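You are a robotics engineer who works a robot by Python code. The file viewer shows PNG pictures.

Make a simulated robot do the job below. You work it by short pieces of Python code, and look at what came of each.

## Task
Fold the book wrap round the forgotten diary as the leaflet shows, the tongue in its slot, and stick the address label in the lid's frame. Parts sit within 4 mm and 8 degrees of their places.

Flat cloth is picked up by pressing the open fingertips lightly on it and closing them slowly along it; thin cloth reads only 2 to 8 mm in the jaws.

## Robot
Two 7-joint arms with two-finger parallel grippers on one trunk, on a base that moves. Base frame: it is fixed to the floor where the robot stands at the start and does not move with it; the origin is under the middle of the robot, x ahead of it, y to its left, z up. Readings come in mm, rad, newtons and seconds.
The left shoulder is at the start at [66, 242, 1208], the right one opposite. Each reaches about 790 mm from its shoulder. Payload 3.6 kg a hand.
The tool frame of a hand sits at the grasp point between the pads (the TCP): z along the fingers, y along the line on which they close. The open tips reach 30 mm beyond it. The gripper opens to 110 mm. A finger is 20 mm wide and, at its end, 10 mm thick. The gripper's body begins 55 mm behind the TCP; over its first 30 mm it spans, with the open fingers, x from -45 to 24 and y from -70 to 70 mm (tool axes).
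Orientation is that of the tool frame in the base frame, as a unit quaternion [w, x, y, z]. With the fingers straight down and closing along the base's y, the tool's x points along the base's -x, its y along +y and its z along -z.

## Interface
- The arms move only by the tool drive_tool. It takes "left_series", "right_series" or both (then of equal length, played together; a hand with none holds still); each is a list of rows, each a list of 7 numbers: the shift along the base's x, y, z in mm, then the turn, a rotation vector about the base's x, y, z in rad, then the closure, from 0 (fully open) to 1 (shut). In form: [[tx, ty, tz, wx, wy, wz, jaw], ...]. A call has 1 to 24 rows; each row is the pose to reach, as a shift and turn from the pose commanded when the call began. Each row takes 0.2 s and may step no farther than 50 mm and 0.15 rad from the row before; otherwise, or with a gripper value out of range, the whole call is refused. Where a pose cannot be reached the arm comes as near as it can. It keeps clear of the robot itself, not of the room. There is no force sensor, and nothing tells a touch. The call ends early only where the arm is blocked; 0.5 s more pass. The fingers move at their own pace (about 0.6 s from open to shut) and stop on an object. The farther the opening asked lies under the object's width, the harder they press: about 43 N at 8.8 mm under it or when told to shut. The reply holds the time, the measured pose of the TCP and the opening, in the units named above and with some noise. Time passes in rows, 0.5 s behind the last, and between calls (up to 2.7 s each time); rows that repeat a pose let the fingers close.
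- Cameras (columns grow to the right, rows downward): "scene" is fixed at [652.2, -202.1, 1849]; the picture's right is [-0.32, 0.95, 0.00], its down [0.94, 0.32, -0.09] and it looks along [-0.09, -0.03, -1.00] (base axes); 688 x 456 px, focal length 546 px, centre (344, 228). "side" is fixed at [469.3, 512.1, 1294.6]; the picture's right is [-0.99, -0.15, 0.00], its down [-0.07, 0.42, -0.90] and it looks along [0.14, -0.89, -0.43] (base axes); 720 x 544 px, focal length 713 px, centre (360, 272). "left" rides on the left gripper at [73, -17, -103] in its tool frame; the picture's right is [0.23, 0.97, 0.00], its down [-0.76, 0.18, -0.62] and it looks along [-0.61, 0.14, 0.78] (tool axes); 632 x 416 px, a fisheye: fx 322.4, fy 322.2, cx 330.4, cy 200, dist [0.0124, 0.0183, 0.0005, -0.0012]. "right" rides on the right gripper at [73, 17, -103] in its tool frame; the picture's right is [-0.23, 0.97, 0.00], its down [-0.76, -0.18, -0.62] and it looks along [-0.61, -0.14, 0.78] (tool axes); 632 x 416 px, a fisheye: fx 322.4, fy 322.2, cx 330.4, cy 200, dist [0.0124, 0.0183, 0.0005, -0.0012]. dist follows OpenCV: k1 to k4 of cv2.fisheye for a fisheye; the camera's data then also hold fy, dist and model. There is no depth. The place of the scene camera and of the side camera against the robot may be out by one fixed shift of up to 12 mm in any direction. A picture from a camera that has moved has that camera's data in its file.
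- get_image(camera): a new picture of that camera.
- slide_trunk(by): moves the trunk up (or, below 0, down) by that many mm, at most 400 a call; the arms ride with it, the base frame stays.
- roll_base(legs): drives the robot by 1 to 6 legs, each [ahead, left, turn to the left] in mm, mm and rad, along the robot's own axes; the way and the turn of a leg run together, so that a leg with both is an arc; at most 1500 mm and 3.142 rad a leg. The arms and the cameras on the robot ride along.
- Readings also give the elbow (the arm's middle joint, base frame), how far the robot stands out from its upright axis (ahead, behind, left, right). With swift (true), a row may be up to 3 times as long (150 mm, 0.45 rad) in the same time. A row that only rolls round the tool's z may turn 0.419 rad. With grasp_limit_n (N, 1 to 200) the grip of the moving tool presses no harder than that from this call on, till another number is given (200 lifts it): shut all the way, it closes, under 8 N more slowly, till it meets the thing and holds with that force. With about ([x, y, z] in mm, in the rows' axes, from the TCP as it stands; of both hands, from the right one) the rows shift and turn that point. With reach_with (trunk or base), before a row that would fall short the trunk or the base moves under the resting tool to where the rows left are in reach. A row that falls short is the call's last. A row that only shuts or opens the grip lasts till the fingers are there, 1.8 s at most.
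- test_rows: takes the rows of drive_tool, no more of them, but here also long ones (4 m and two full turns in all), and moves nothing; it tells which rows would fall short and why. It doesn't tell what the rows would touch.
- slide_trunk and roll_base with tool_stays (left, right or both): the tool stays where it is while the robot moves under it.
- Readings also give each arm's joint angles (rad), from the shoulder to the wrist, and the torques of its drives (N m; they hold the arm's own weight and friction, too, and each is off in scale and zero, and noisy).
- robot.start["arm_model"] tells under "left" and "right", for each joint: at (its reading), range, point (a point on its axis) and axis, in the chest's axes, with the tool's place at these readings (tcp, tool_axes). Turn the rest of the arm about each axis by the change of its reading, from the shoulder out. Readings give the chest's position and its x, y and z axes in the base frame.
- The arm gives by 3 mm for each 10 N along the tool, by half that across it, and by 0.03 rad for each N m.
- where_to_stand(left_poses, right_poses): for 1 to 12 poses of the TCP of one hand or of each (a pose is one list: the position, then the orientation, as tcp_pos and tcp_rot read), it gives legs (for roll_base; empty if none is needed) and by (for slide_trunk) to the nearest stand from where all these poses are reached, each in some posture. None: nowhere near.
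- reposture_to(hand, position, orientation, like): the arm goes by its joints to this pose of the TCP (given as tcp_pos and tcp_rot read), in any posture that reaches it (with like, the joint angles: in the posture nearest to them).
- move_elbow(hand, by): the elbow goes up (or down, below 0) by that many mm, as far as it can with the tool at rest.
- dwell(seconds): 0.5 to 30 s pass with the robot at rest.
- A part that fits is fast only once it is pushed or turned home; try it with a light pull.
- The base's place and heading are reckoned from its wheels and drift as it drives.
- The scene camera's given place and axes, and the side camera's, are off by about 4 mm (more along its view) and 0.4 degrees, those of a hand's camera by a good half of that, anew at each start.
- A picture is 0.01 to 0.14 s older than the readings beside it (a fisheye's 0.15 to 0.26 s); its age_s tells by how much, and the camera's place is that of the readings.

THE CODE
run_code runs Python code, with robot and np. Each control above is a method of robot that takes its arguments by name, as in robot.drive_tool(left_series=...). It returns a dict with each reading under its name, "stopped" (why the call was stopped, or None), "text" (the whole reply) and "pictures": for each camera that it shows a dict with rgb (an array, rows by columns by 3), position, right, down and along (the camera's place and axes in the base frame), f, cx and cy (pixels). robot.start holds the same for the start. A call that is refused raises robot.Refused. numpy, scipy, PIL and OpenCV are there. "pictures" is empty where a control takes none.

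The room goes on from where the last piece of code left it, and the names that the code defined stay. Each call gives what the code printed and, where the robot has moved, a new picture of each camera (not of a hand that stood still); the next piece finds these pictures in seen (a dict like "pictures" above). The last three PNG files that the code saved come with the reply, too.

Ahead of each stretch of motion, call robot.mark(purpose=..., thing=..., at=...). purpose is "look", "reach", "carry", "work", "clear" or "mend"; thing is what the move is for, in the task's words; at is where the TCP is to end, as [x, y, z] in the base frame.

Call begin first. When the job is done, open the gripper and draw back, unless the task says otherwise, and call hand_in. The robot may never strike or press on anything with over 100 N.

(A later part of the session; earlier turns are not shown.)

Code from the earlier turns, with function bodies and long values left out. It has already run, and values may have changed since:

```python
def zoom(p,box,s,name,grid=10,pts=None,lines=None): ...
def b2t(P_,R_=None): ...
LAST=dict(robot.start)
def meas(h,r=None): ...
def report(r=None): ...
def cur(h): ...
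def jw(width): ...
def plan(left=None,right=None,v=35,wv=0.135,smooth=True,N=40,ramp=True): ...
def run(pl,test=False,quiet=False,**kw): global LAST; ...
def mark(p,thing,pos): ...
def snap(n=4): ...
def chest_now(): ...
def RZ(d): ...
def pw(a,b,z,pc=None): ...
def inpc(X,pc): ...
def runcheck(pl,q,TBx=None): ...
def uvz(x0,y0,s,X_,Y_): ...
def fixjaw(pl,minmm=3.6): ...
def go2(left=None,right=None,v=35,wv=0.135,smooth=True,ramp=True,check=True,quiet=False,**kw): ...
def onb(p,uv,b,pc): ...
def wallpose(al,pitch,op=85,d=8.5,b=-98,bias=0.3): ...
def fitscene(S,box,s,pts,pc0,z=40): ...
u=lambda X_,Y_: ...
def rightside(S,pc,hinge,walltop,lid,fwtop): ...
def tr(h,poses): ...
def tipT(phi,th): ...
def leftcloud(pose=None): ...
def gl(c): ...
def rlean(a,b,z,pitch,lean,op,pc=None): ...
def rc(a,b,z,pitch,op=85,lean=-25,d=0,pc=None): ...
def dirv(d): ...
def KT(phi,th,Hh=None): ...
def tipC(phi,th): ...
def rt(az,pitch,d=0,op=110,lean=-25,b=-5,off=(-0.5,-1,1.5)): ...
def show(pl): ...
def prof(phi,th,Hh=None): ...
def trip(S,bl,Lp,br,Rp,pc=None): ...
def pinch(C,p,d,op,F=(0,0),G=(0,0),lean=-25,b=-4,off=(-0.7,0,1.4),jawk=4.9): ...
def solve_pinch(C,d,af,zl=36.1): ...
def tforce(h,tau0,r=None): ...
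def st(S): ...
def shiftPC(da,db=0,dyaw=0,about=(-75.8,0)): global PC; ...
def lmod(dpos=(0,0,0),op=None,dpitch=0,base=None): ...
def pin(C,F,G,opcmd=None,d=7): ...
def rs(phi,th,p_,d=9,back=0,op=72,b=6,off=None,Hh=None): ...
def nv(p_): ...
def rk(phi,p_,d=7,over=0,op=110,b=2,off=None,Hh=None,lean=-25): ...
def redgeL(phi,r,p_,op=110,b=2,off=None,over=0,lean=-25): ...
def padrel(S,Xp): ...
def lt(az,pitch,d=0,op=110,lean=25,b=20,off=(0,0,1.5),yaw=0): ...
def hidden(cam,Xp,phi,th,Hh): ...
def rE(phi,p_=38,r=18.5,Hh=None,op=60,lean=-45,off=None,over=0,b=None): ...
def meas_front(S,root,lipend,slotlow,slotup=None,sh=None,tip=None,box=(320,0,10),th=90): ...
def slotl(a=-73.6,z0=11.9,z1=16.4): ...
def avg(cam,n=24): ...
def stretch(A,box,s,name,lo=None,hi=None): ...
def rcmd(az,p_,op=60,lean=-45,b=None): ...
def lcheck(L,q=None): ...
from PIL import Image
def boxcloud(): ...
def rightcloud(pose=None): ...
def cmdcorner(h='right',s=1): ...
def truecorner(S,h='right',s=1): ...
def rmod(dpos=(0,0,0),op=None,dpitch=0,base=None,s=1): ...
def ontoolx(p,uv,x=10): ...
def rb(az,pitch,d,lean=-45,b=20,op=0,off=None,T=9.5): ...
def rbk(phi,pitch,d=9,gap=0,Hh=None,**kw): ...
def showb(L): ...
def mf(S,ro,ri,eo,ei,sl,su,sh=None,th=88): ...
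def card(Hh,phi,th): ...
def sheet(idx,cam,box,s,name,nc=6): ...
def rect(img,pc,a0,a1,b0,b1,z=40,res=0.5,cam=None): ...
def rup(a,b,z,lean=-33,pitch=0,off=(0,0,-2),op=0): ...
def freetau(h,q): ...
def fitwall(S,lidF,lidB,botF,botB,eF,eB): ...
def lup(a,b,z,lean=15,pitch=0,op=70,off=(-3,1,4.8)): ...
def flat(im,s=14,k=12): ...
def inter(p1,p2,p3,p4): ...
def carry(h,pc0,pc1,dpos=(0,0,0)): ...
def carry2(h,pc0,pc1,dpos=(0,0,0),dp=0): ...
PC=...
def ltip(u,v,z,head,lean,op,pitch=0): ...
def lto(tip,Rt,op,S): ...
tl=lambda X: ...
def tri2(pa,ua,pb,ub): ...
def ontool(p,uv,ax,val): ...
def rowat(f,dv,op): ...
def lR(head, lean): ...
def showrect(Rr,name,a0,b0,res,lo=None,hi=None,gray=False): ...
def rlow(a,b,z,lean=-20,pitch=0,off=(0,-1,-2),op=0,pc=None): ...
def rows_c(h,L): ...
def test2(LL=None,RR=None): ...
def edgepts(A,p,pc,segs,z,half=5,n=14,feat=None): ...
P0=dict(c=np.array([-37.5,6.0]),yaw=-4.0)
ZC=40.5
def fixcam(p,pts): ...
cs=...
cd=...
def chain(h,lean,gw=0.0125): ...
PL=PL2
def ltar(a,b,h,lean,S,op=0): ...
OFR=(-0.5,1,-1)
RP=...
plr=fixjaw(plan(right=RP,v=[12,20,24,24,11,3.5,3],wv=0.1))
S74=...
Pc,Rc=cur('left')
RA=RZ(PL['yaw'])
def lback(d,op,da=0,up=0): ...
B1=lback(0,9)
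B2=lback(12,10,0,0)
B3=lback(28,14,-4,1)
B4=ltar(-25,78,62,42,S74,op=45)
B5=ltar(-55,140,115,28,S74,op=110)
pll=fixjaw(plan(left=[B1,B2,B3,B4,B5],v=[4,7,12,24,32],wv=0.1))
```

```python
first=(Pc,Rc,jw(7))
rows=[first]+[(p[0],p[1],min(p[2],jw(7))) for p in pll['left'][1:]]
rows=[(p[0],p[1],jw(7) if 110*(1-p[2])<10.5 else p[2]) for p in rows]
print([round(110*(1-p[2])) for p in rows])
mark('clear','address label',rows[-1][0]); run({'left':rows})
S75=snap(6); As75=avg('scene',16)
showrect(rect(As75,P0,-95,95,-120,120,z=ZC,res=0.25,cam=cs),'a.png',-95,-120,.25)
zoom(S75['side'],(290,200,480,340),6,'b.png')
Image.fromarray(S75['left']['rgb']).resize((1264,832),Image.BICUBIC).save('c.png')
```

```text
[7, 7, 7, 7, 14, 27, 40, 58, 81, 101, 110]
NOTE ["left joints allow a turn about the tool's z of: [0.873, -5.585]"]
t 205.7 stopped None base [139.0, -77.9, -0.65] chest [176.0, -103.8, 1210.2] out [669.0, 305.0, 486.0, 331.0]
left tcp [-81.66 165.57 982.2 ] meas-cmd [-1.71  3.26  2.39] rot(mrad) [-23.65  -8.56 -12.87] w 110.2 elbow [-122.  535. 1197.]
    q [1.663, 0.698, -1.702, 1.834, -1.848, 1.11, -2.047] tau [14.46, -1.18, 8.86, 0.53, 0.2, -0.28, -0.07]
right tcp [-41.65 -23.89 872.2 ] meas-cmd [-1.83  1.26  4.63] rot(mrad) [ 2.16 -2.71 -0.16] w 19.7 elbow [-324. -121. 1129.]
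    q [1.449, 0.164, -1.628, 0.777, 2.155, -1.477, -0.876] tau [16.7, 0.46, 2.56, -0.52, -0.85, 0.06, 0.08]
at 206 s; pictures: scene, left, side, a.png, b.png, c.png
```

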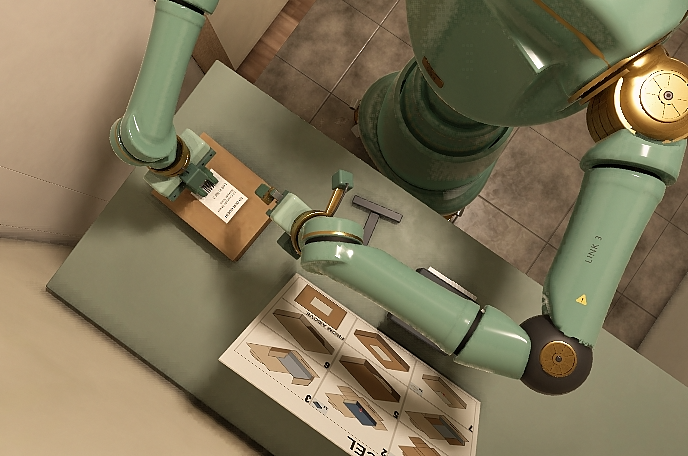

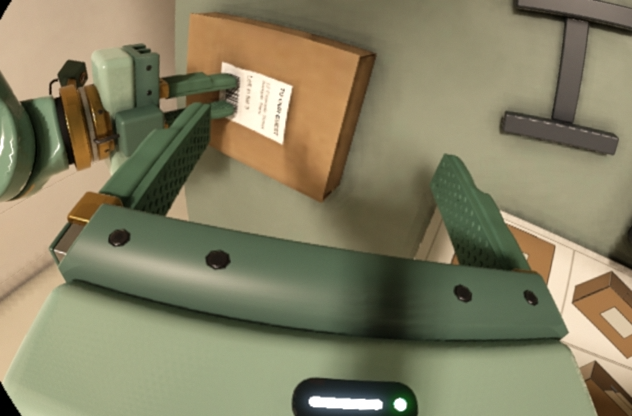

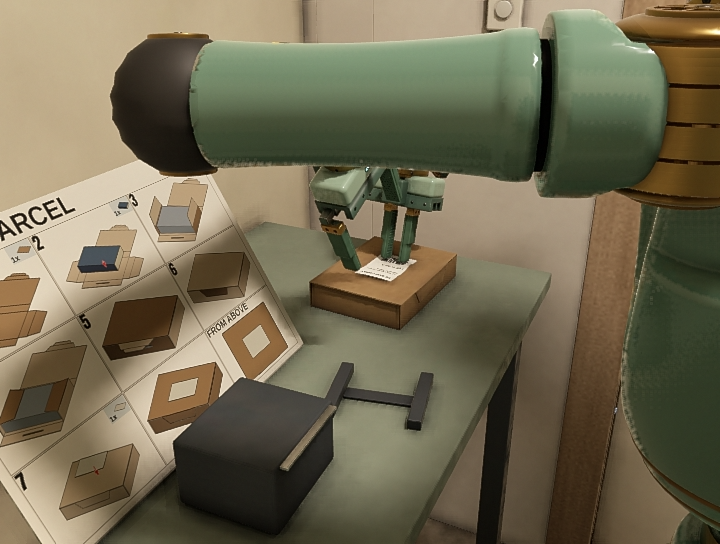

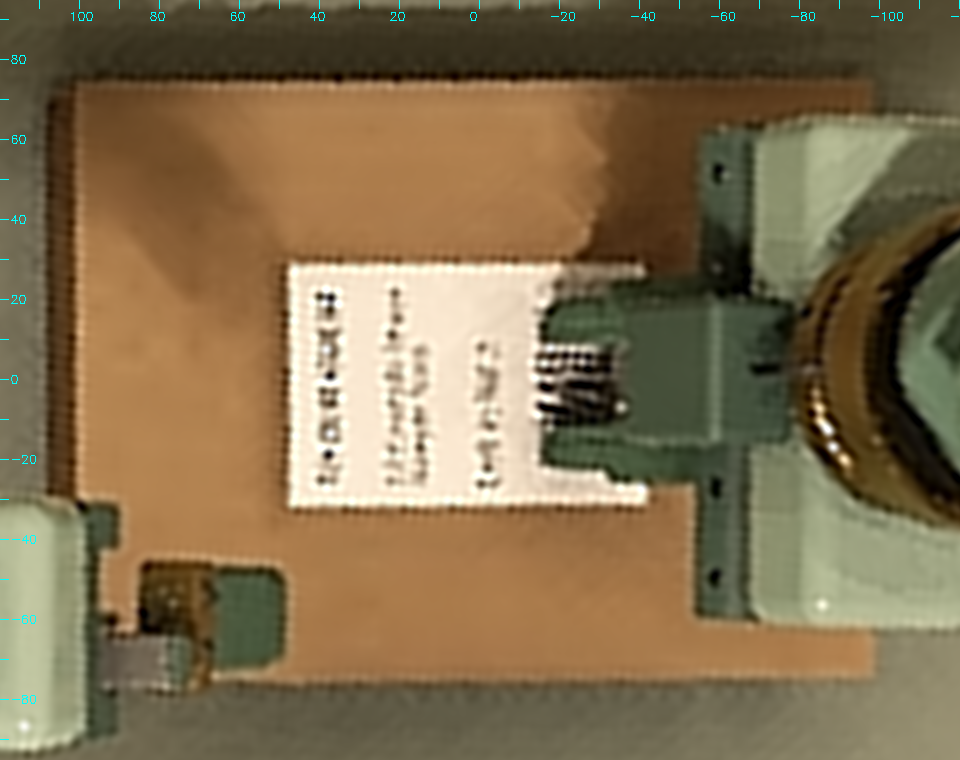

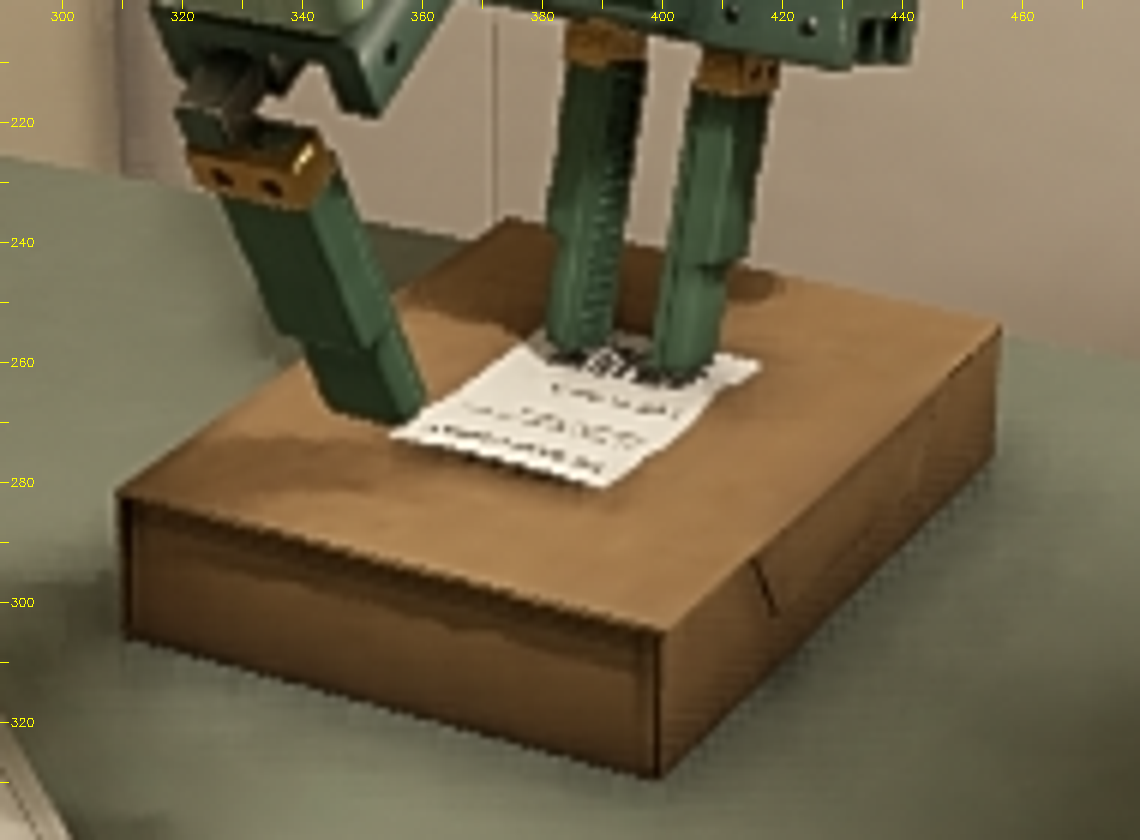

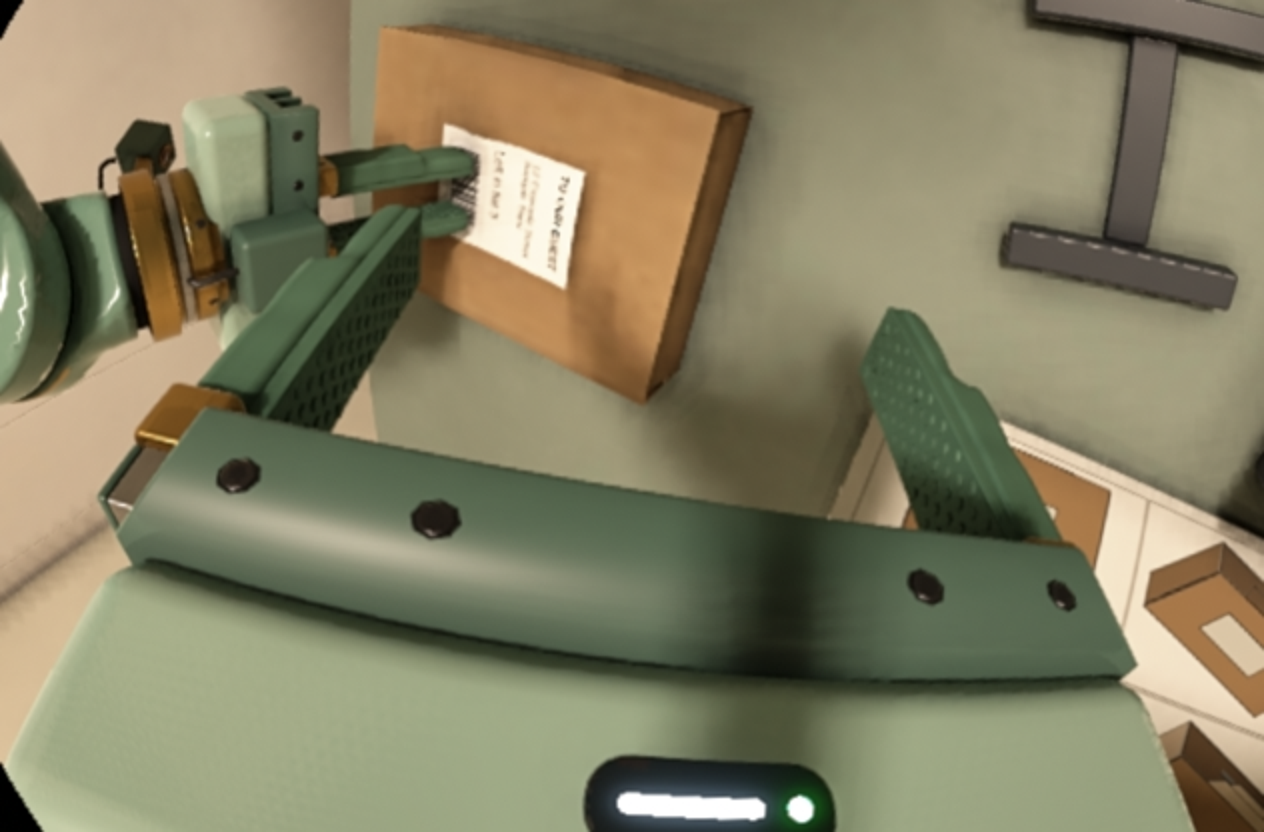

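```python
Ad75=avg('side',20); Al75=avg('left',20)
ed=[pw(a,b,ZC,P0) for a,b in [(29,47.5),(29,-42.3),(-31.5,-42.3),(-31.5,47.5),(29,47.5)]]
q_=dict(cd); q_['rgb']=Ad75.astype('uint8'); zoom(q_,(350,248,425,290),14,'a.png',lines=[ed])
zoom(Al75.astype('uint8'),(210,50,305,155),10,'b.png')
Image.fromarray(S75['right']['rgb']).crop((220,80,440,280)).resize((1100,1000),Image.BICUBIC).save('c.png')
```

```text
at 206 s; pictures: a.png, b.png, c.png
```

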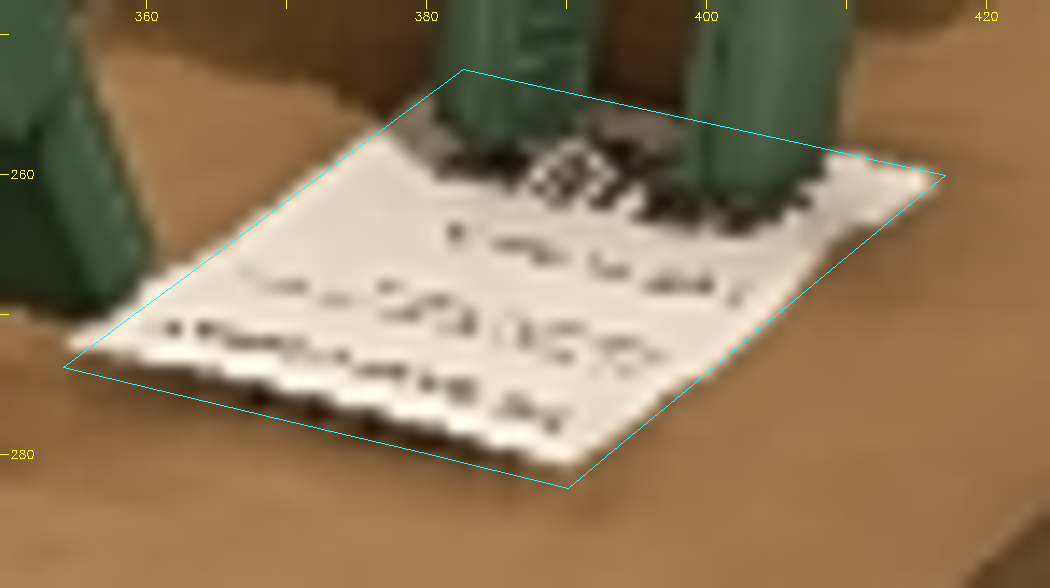

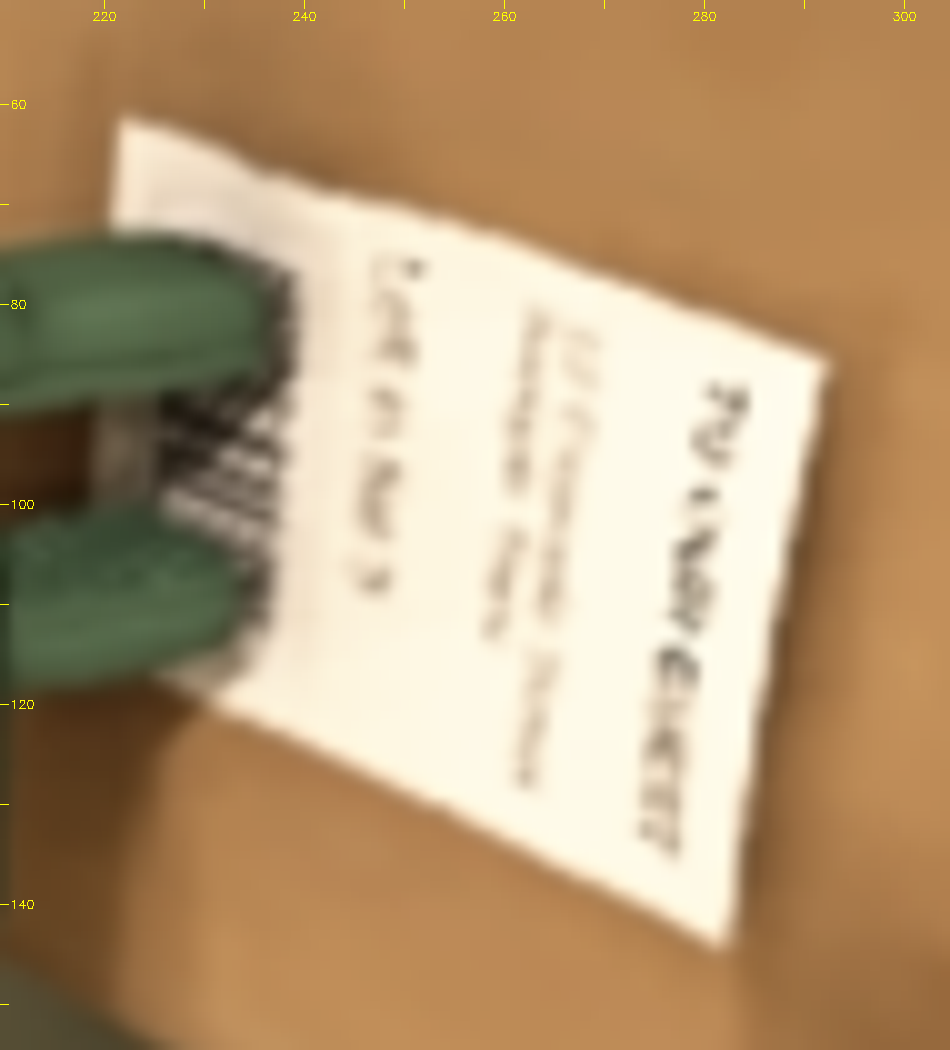

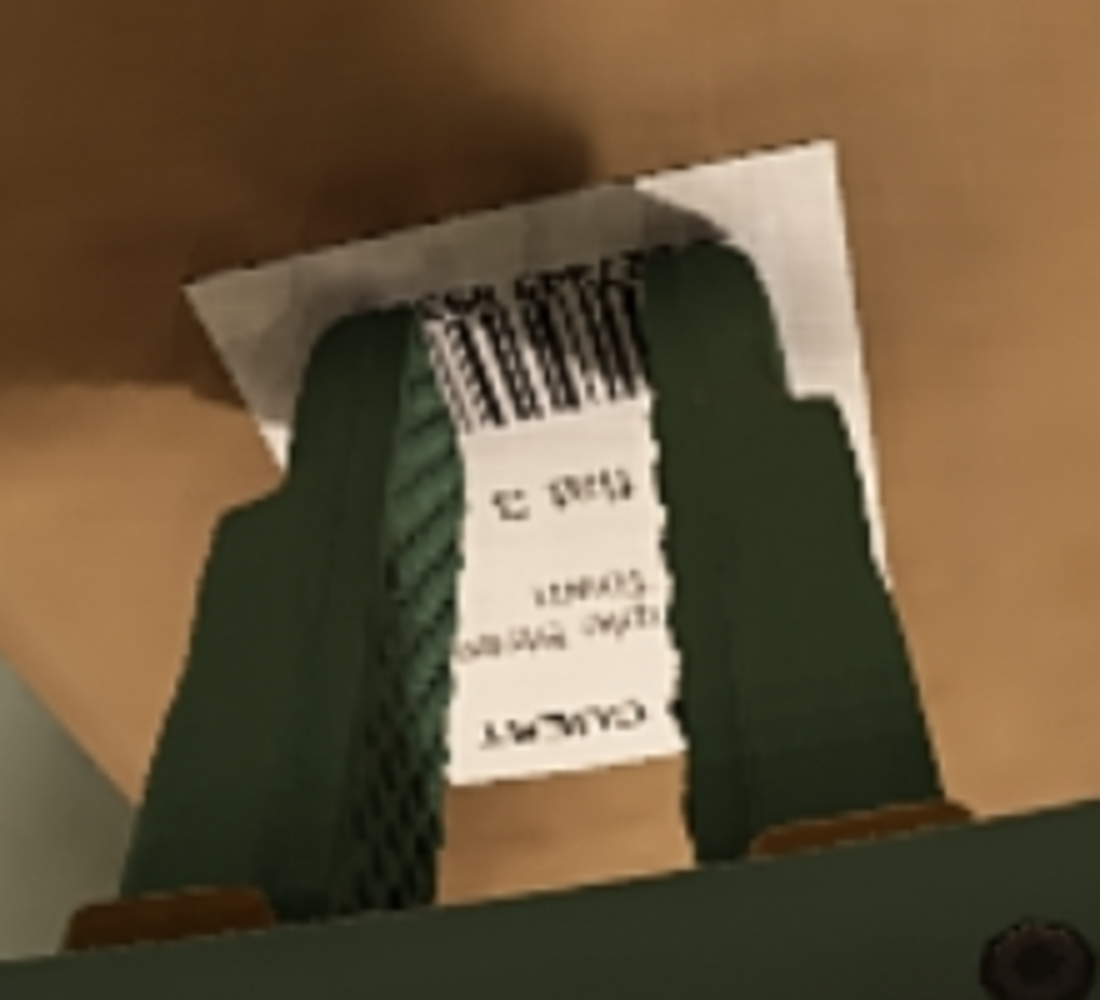

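```python
def rp(b,z): return rlow(-2.6,b,z,-15,0,off=OFR,op=20)
def dab(b0,b1,hold=2):
    return [rp(b0,38),rp(b0+1,45),rp((b0+b1)/2,48),rp(b1,45),rp(b1,39.5),rp(b1,35),rp(b1,32)]+[rp(b1,32)]*hold
rows=dab(-34.3,-15.5,0)
if run({'right':rows},test=True):
    mark('work','address label',rows[-1][0]); run({'right':rows})
    S76=snap(6); Ad76=avg('side',12)
    P_,R_=S76['right']['hp']; print('right low edge',inpc(P_+R_@[10,0,30],PC))
    q_=dict(cd); q_['rgb']=Ad76.astype('uint8'); zoom(q_,(350,248,425,290),14,'a.png',lines=[ed])
    zoom(S76['left'],(210,50,305,155),10,'b.png')
    Image.fromarray(S76['right']['rgb']).resize((1264,832),Image.BICUBIC).save('c.png')
```

```text
test 7 rows: every row is in reach
NOTE ["right joints allow a turn about the tool's z of: [4.014, -2.094]"]
t 207.5 stopped None base [139.0, -78.0, -0.65] chest [175.8, -104.1, 1210.3] out [665.0, 305.0, 486.0, 322.0]
left tcp [-81.74 165.12 982.1 ] meas-cmd [-1.79  2.82  2.29] rot(mrad) [-21.28  -7.83 -10.71] w 110.2 elbow [-120.  533. 1195.]
    q [1.662, 0.698, -1.703, 1.834, -1.848, 1.11, -2.047] tau [14.03, -0.6, 8.27, 0.85, 0.17, -0.38, -0.02]
right tcp [-39.79  -5.91 872.  ] meas-cmd [-1.68  0.51  4.43] rot(mrad) [ 0.57 -1.1  -2.77] w 19.9 elbow [-318. -110. 1126.]
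    q [1.443, 0.134, -1.621, 0.78, 2.135, -1.475, -0.84] tau [15.18, -1.33, 3.33, 0.27, -0.51, 0.36, -0.02]
right low edge [[ -3.27 -16.52  37.45]]
at 208 s; pictures: scene, right, side, a.png, b.png, c.png
```

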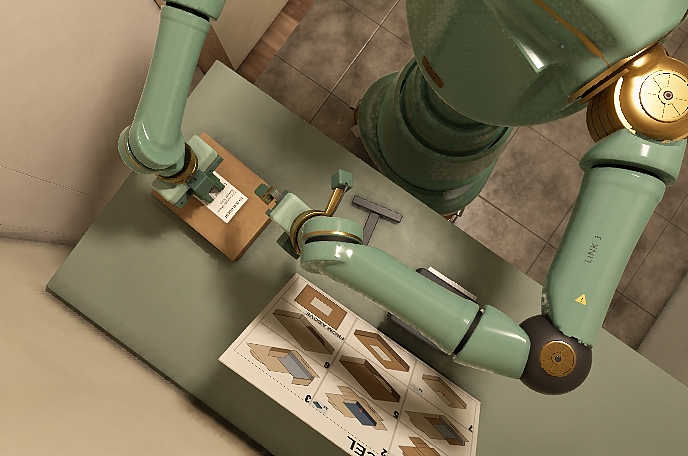

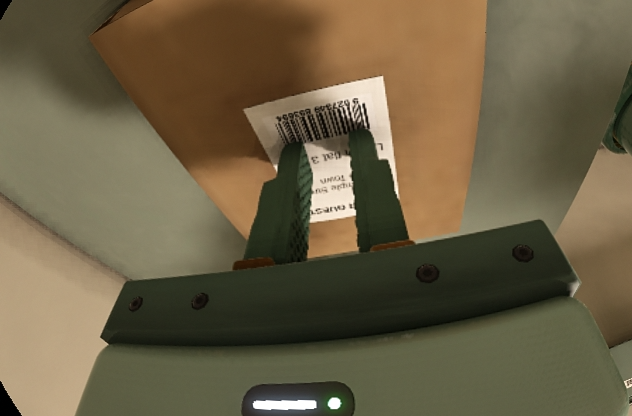

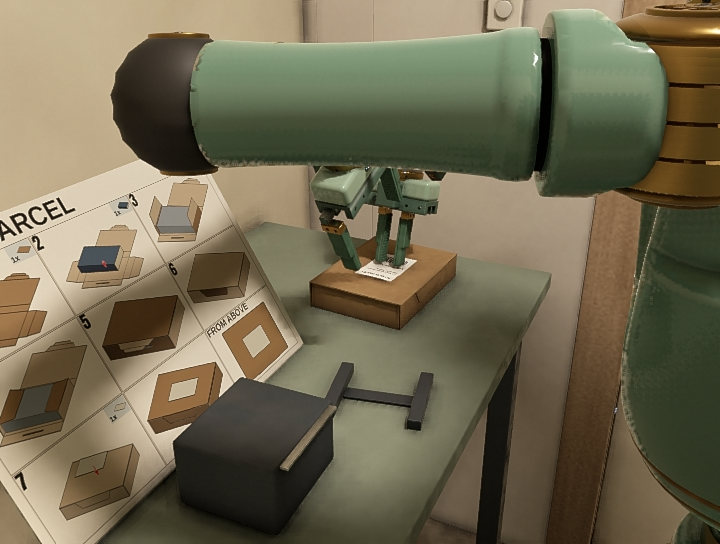

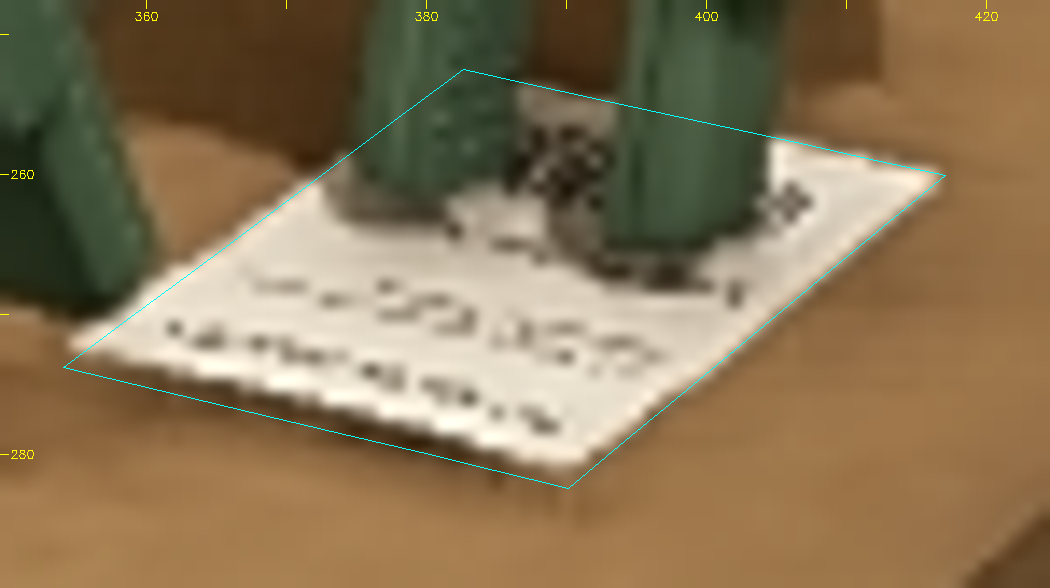

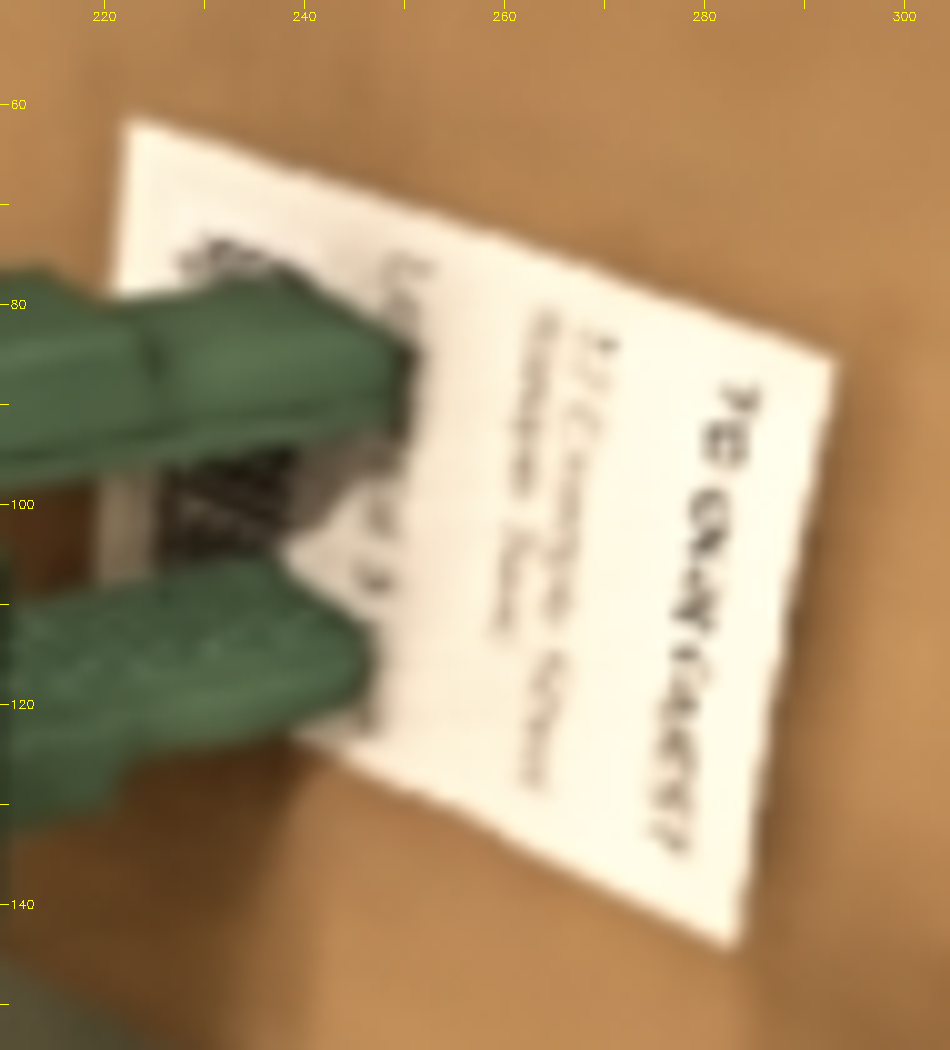

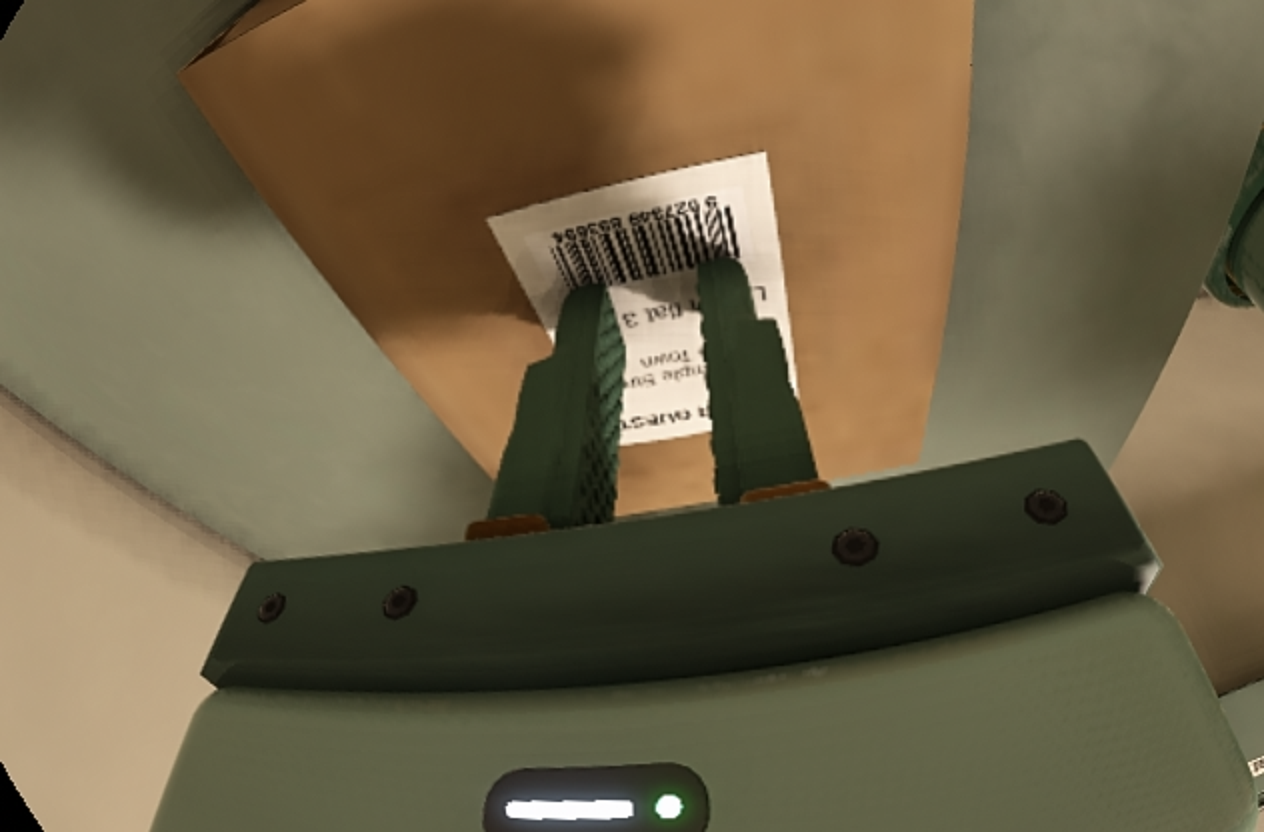

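```python
rows=dab(-15.5,3,1)+dab(3,21,1)+dab(21,39,0)
TL=leftcloud(); ch=chest_now(); print(len(rows)); run({'right':rows},test=True)
q=runcheck({'right':rows[-7:]},np.array(LAST['right_joint angles']))
```

```text
23
test 23 rows: every row is in reach
op 20 [-2. 30. 42.] f-box 2.0 b-box 80 table 40 118 L 39 0.0 [ 1.44  0.07 -1.64  0.77  2.12 -1.46 -0.79] [-310.  -92. 1128.] [ -39.  -19. 1057.]
op 20 [-2. 31. 49.] f-box 9.1 b-box 87 table 47 125 L 36 0.0 [ 1.46  0.07 -1.64  0.79  2.13 -1.47 -0.77] [-310.  -94. 1132.] [ -39.  -18. 1064.]
op 20 [-2. 39. 52.] f-box 12.0 b-box 90 table 50 128 L 28 0.0 [ 1.46  0.06 -1.64  0.8   2.13 -1.47 -0.75] [-308.  -91. 1133.] [ -38.  -10. 1067.]
op 20 [-2. 48. 49.] f-box 9.0 b-box 87 table 47 125 L 20 0.0 [ 1.46  0.04 -1.64  0.79  2.12 -1.46 -0.74] [-307.  -85. 1132.] [ -38.   -1. 1064.]
op 20 [-2. 48. 43.] f-box 3.5 b-box 82 table 42 120 L 21 0.0 [ 1.45  0.03 -1.64  0.77  2.12 -1.46 -0.76] [-307.  -82. 1129.] [ -38.   -1. 1059.]
op 20 [-2. 48. 39.] f-box 0.6 b-box 77 table 37 115 L 23 0.0 [ 1.44  0.03 -1.64  0.76  2.11 -1.45 -0.77] [-307.  -80. 1126.] [ -38.   -1. 1054.]
op 20 [-2. 48. 36.] f-box 0.7 b-box 74 table 34 112 L 23 0.0 [ 1.43  0.02 -1.64  0.75  2.11 -1.44 -0.78] [-307.  -79. 1125.] [ -38.   -1. 1051.]
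at 208 s; pictures: scene, side
```

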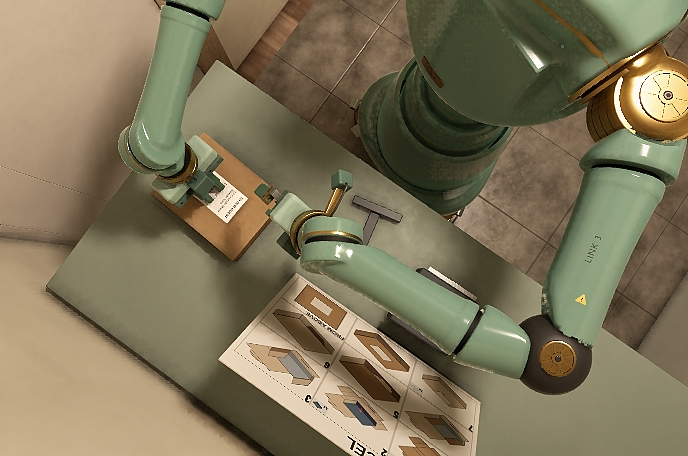

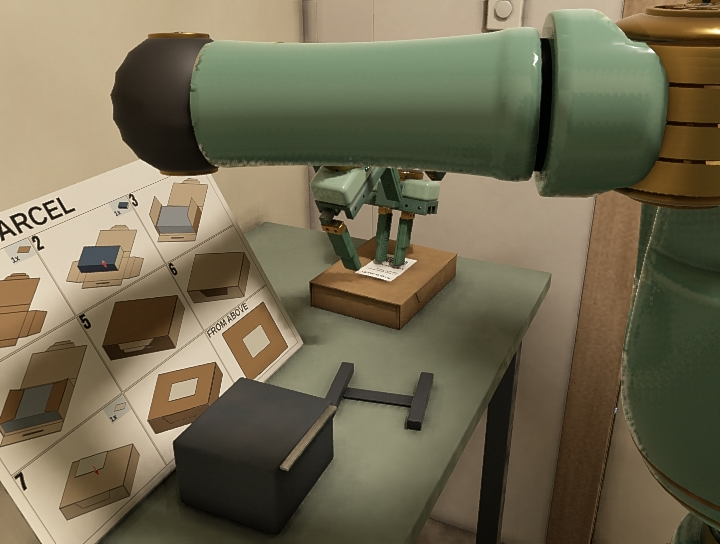

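```python
for b0,b1 in [(-15.5,3),(3,21),(21,39)]:
    rows=dab(b0,b1,0); mark('work','address label',rows[-1][0])
    if not run({'right':rows},quiet=True): break
    P_,R_=meas('right'); P_,R_=b2t(P_,R_); print(inpc(P_+R_@[10,0,30],PC),LAST['right_joint torques'])
report()
S77=snap(6); Ad77=avg('side',12)
q_=dict(cd); q_['rgb']=Ad77.astype('uint8'); zoom(q_,(350,248,425,290),14,'a.png',lines=[ed])
zoom(S77['left'],(170,0,390,210),5,'b.png')
Image.fromarray(S77['right']['rgb']).resize((1264,832),Image.BICUBIC).save('c.png')
```

```text
NOTE ["right joints allow a turn about the tool's z of: [4.014, -2.269]"]
[[-3.71  0.65 38.83]] [14.99, -1.08, 3.23, -0.3, -0.54, 0.38, -0.01]
NOTE ["right joints allow a turn about the tool's z of: [4.014, -2.269]"]
[[-1.59 20.66 38.23]] [15.99, -0.37, 2.25, 0.34, -0.24, 0.0, 0.08]
NOTE ["right joints allow a turn about the tool's z of: [4.014, -2.269]"]
[[-2.84 37.93 39.63]] [13.82, -1.06, 2.69, -0.09, -0.44, -0.2, 0.05]
t 212.4 stopped None base [139.0, -78.0, -0.65] chest [174.5, -103.8, 1211.2] out [648.0, 305.0, 486.0, 300.0]
left tcp [-81.58 165.28 982.1 ] meas-cmd [-1.63  2.97  2.29] rot(mrad) [-22.99  -9.99 -10.16] w 110.2 elbow [-120.  533. 1195.]
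    q [1.66, 0.696, -1.703, 1.833, -1.848, 1.108, -2.047] tau [13.81, -1.01, 8.12, 0.92, 0.17, -0.45, -0.04]
right tcp [-35.11  47.85 874.2 ] meas-cmd [-0.8  -0.1   6.63] rot(mrad) [ 2.28 -2.14 -4.55] w 19.8 elbow [-309.  -82. 1125.]
    q [1.442, 0.037, -1.639, 0.771, 2.11, -1.445, -0.757] tau [13.82, -1.06, 2.69, -0.09, -0.44, -0.2, 0.05]
at 212 s; pictures: scene, right, side, a.png, b.png, c.png
```

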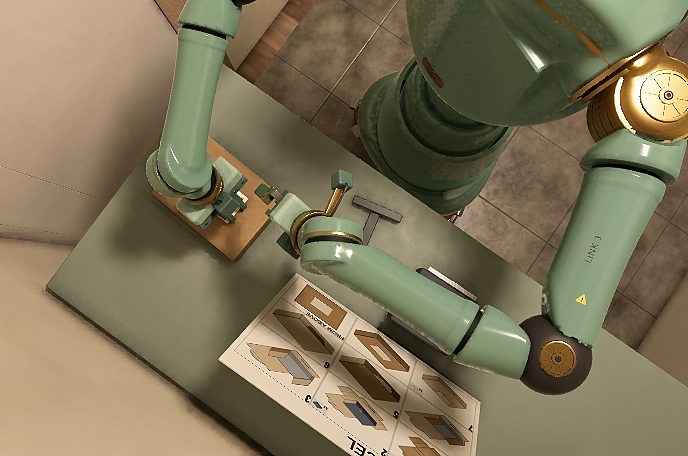

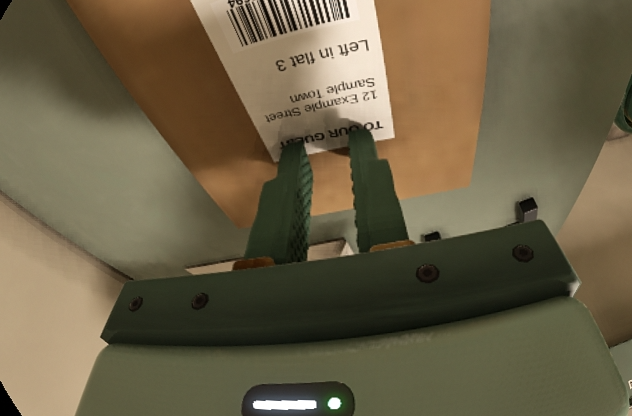

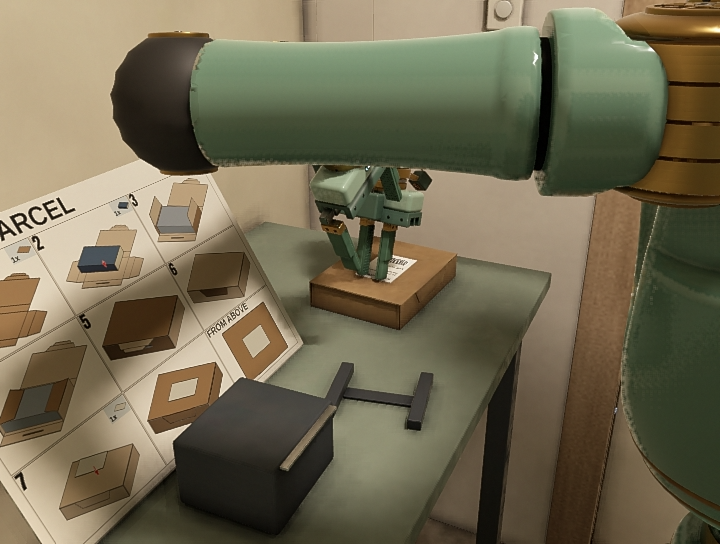

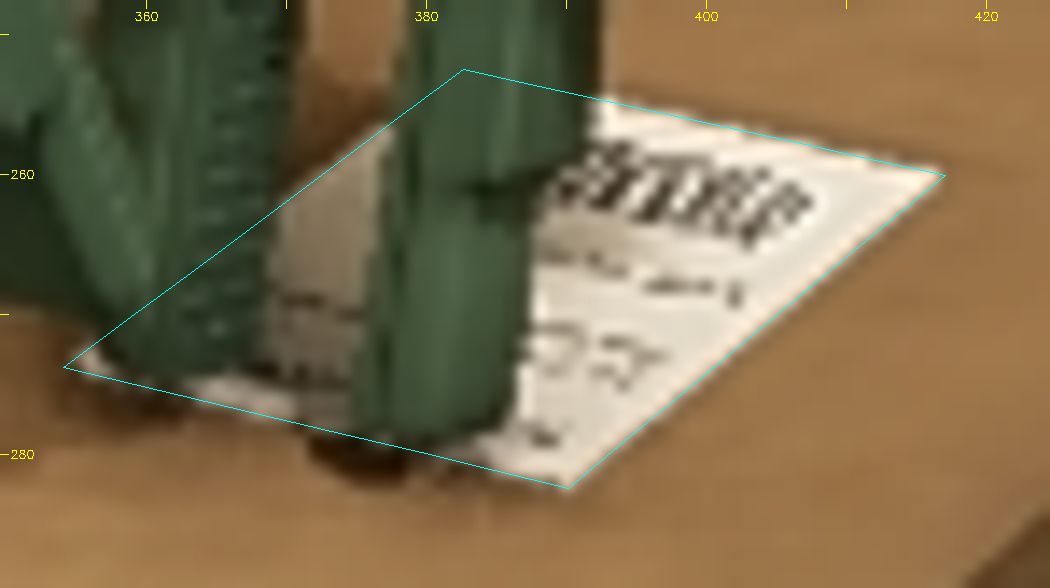

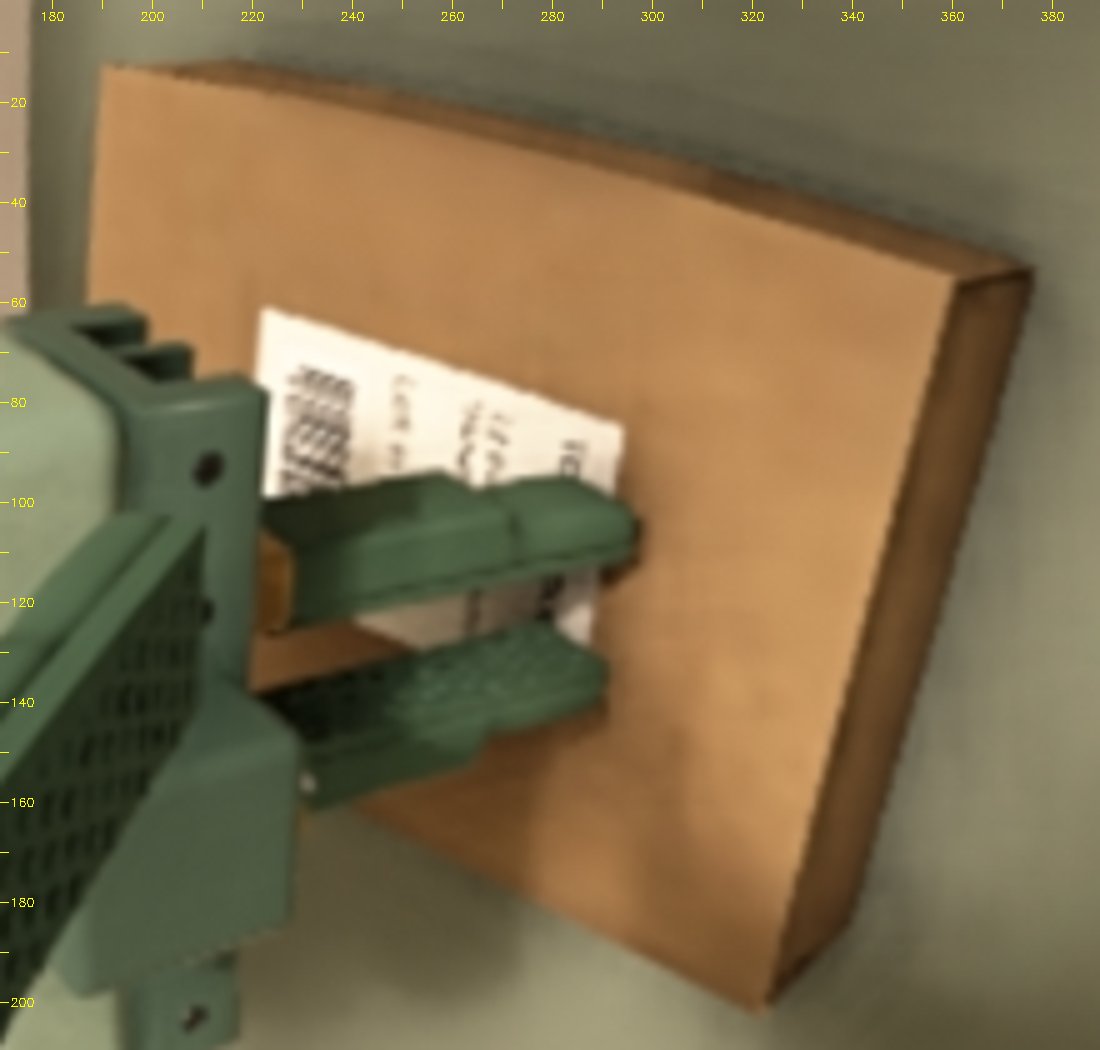

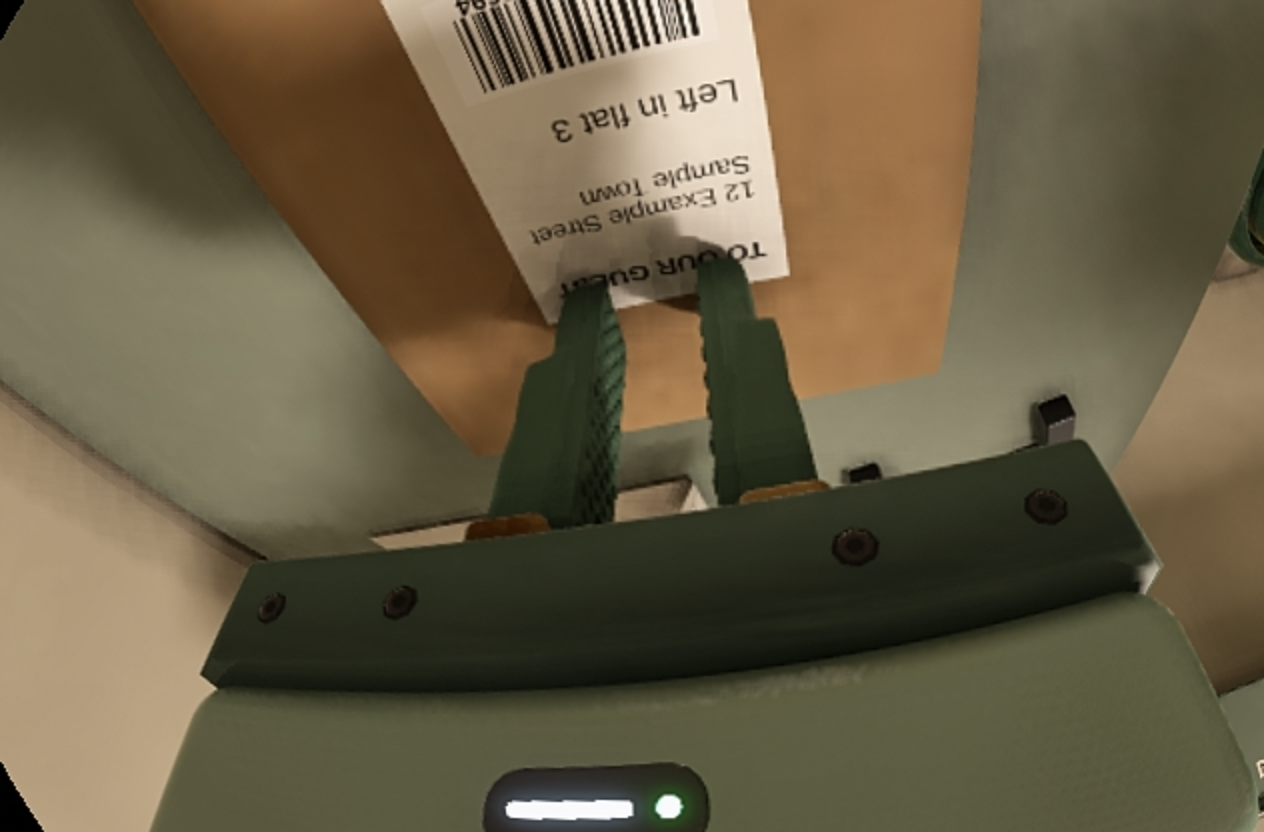

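```python
RC=[rp(39,39),rlow(-3,34,54,-15,0,off=OFR,op=20),rlow(-5,-20,66,-14,1,off=OFR,op=20),rup(-9,-90,68,-12,3,op=20),rup(-11,-120,56,-10,4,op=20)]
plr=plan(right=RC,v=[8,14,36,36,28],wv=0.1)
if run(plr,test=True):
    mark('clear','address label',RC[-1][0]); run(plr)
    S78=snap(6); As78=avg('scene',24); Ad78=avg('side',12)
    showrect(rect(As78,P0,-95,95,-120,120,z=ZC,res=0.25,cam=cs),'a.png',-95,-120,.25)
    q_=dict(cd); q_['rgb']=Ad78.astype('uint8'); zoom(q_,(300,225,470,335),7,'b.png')
    Image.fromarray(S78['right']['rgb']).resize((1264,832),Image.BICUBIC).save('c.png')
```

```text
test 9 rows: every row is in reach
NOTE ["right joints allow a turn about the tool's z of: [4.189, -2.094]"]
t 214.7 stopped None base [139.0, -77.9, -0.65] chest [176.7, -102.7, 1210.4] out [675.0, 305.0, 486.0, 399.0]
left tcp [-80.95 164.21 983.8 ] meas-cmd [-1.    1.9   3.99] rot(mrad) [-21.69  -8.79 -14.89] w 110.2 elbow [-120.  533. 1195.]
    q [1.662, 0.698, -1.703, 1.833, -1.848, 1.11, -2.047] tau [14.07, -1.04, 8.84, 0.44, 0.13, -0.38, 0.0]
right tcp [ -59.88 -125.8   887.6 ] meas-cmd [-2.55  0.03 -1.14] rot(mrad) [6.16 2.49 1.64] w 20.0 elbow [-357. -181. 1144.]
    q [1.484, 0.387, -1.628, 0.92, 2.082, -1.464, -0.948] tau [24.63, 1.01, 7.85, 0.14, 0.06, 0.2, 0.02]
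at 215 s; pictures: scene, right, side, a.png, b.png, c.png
```

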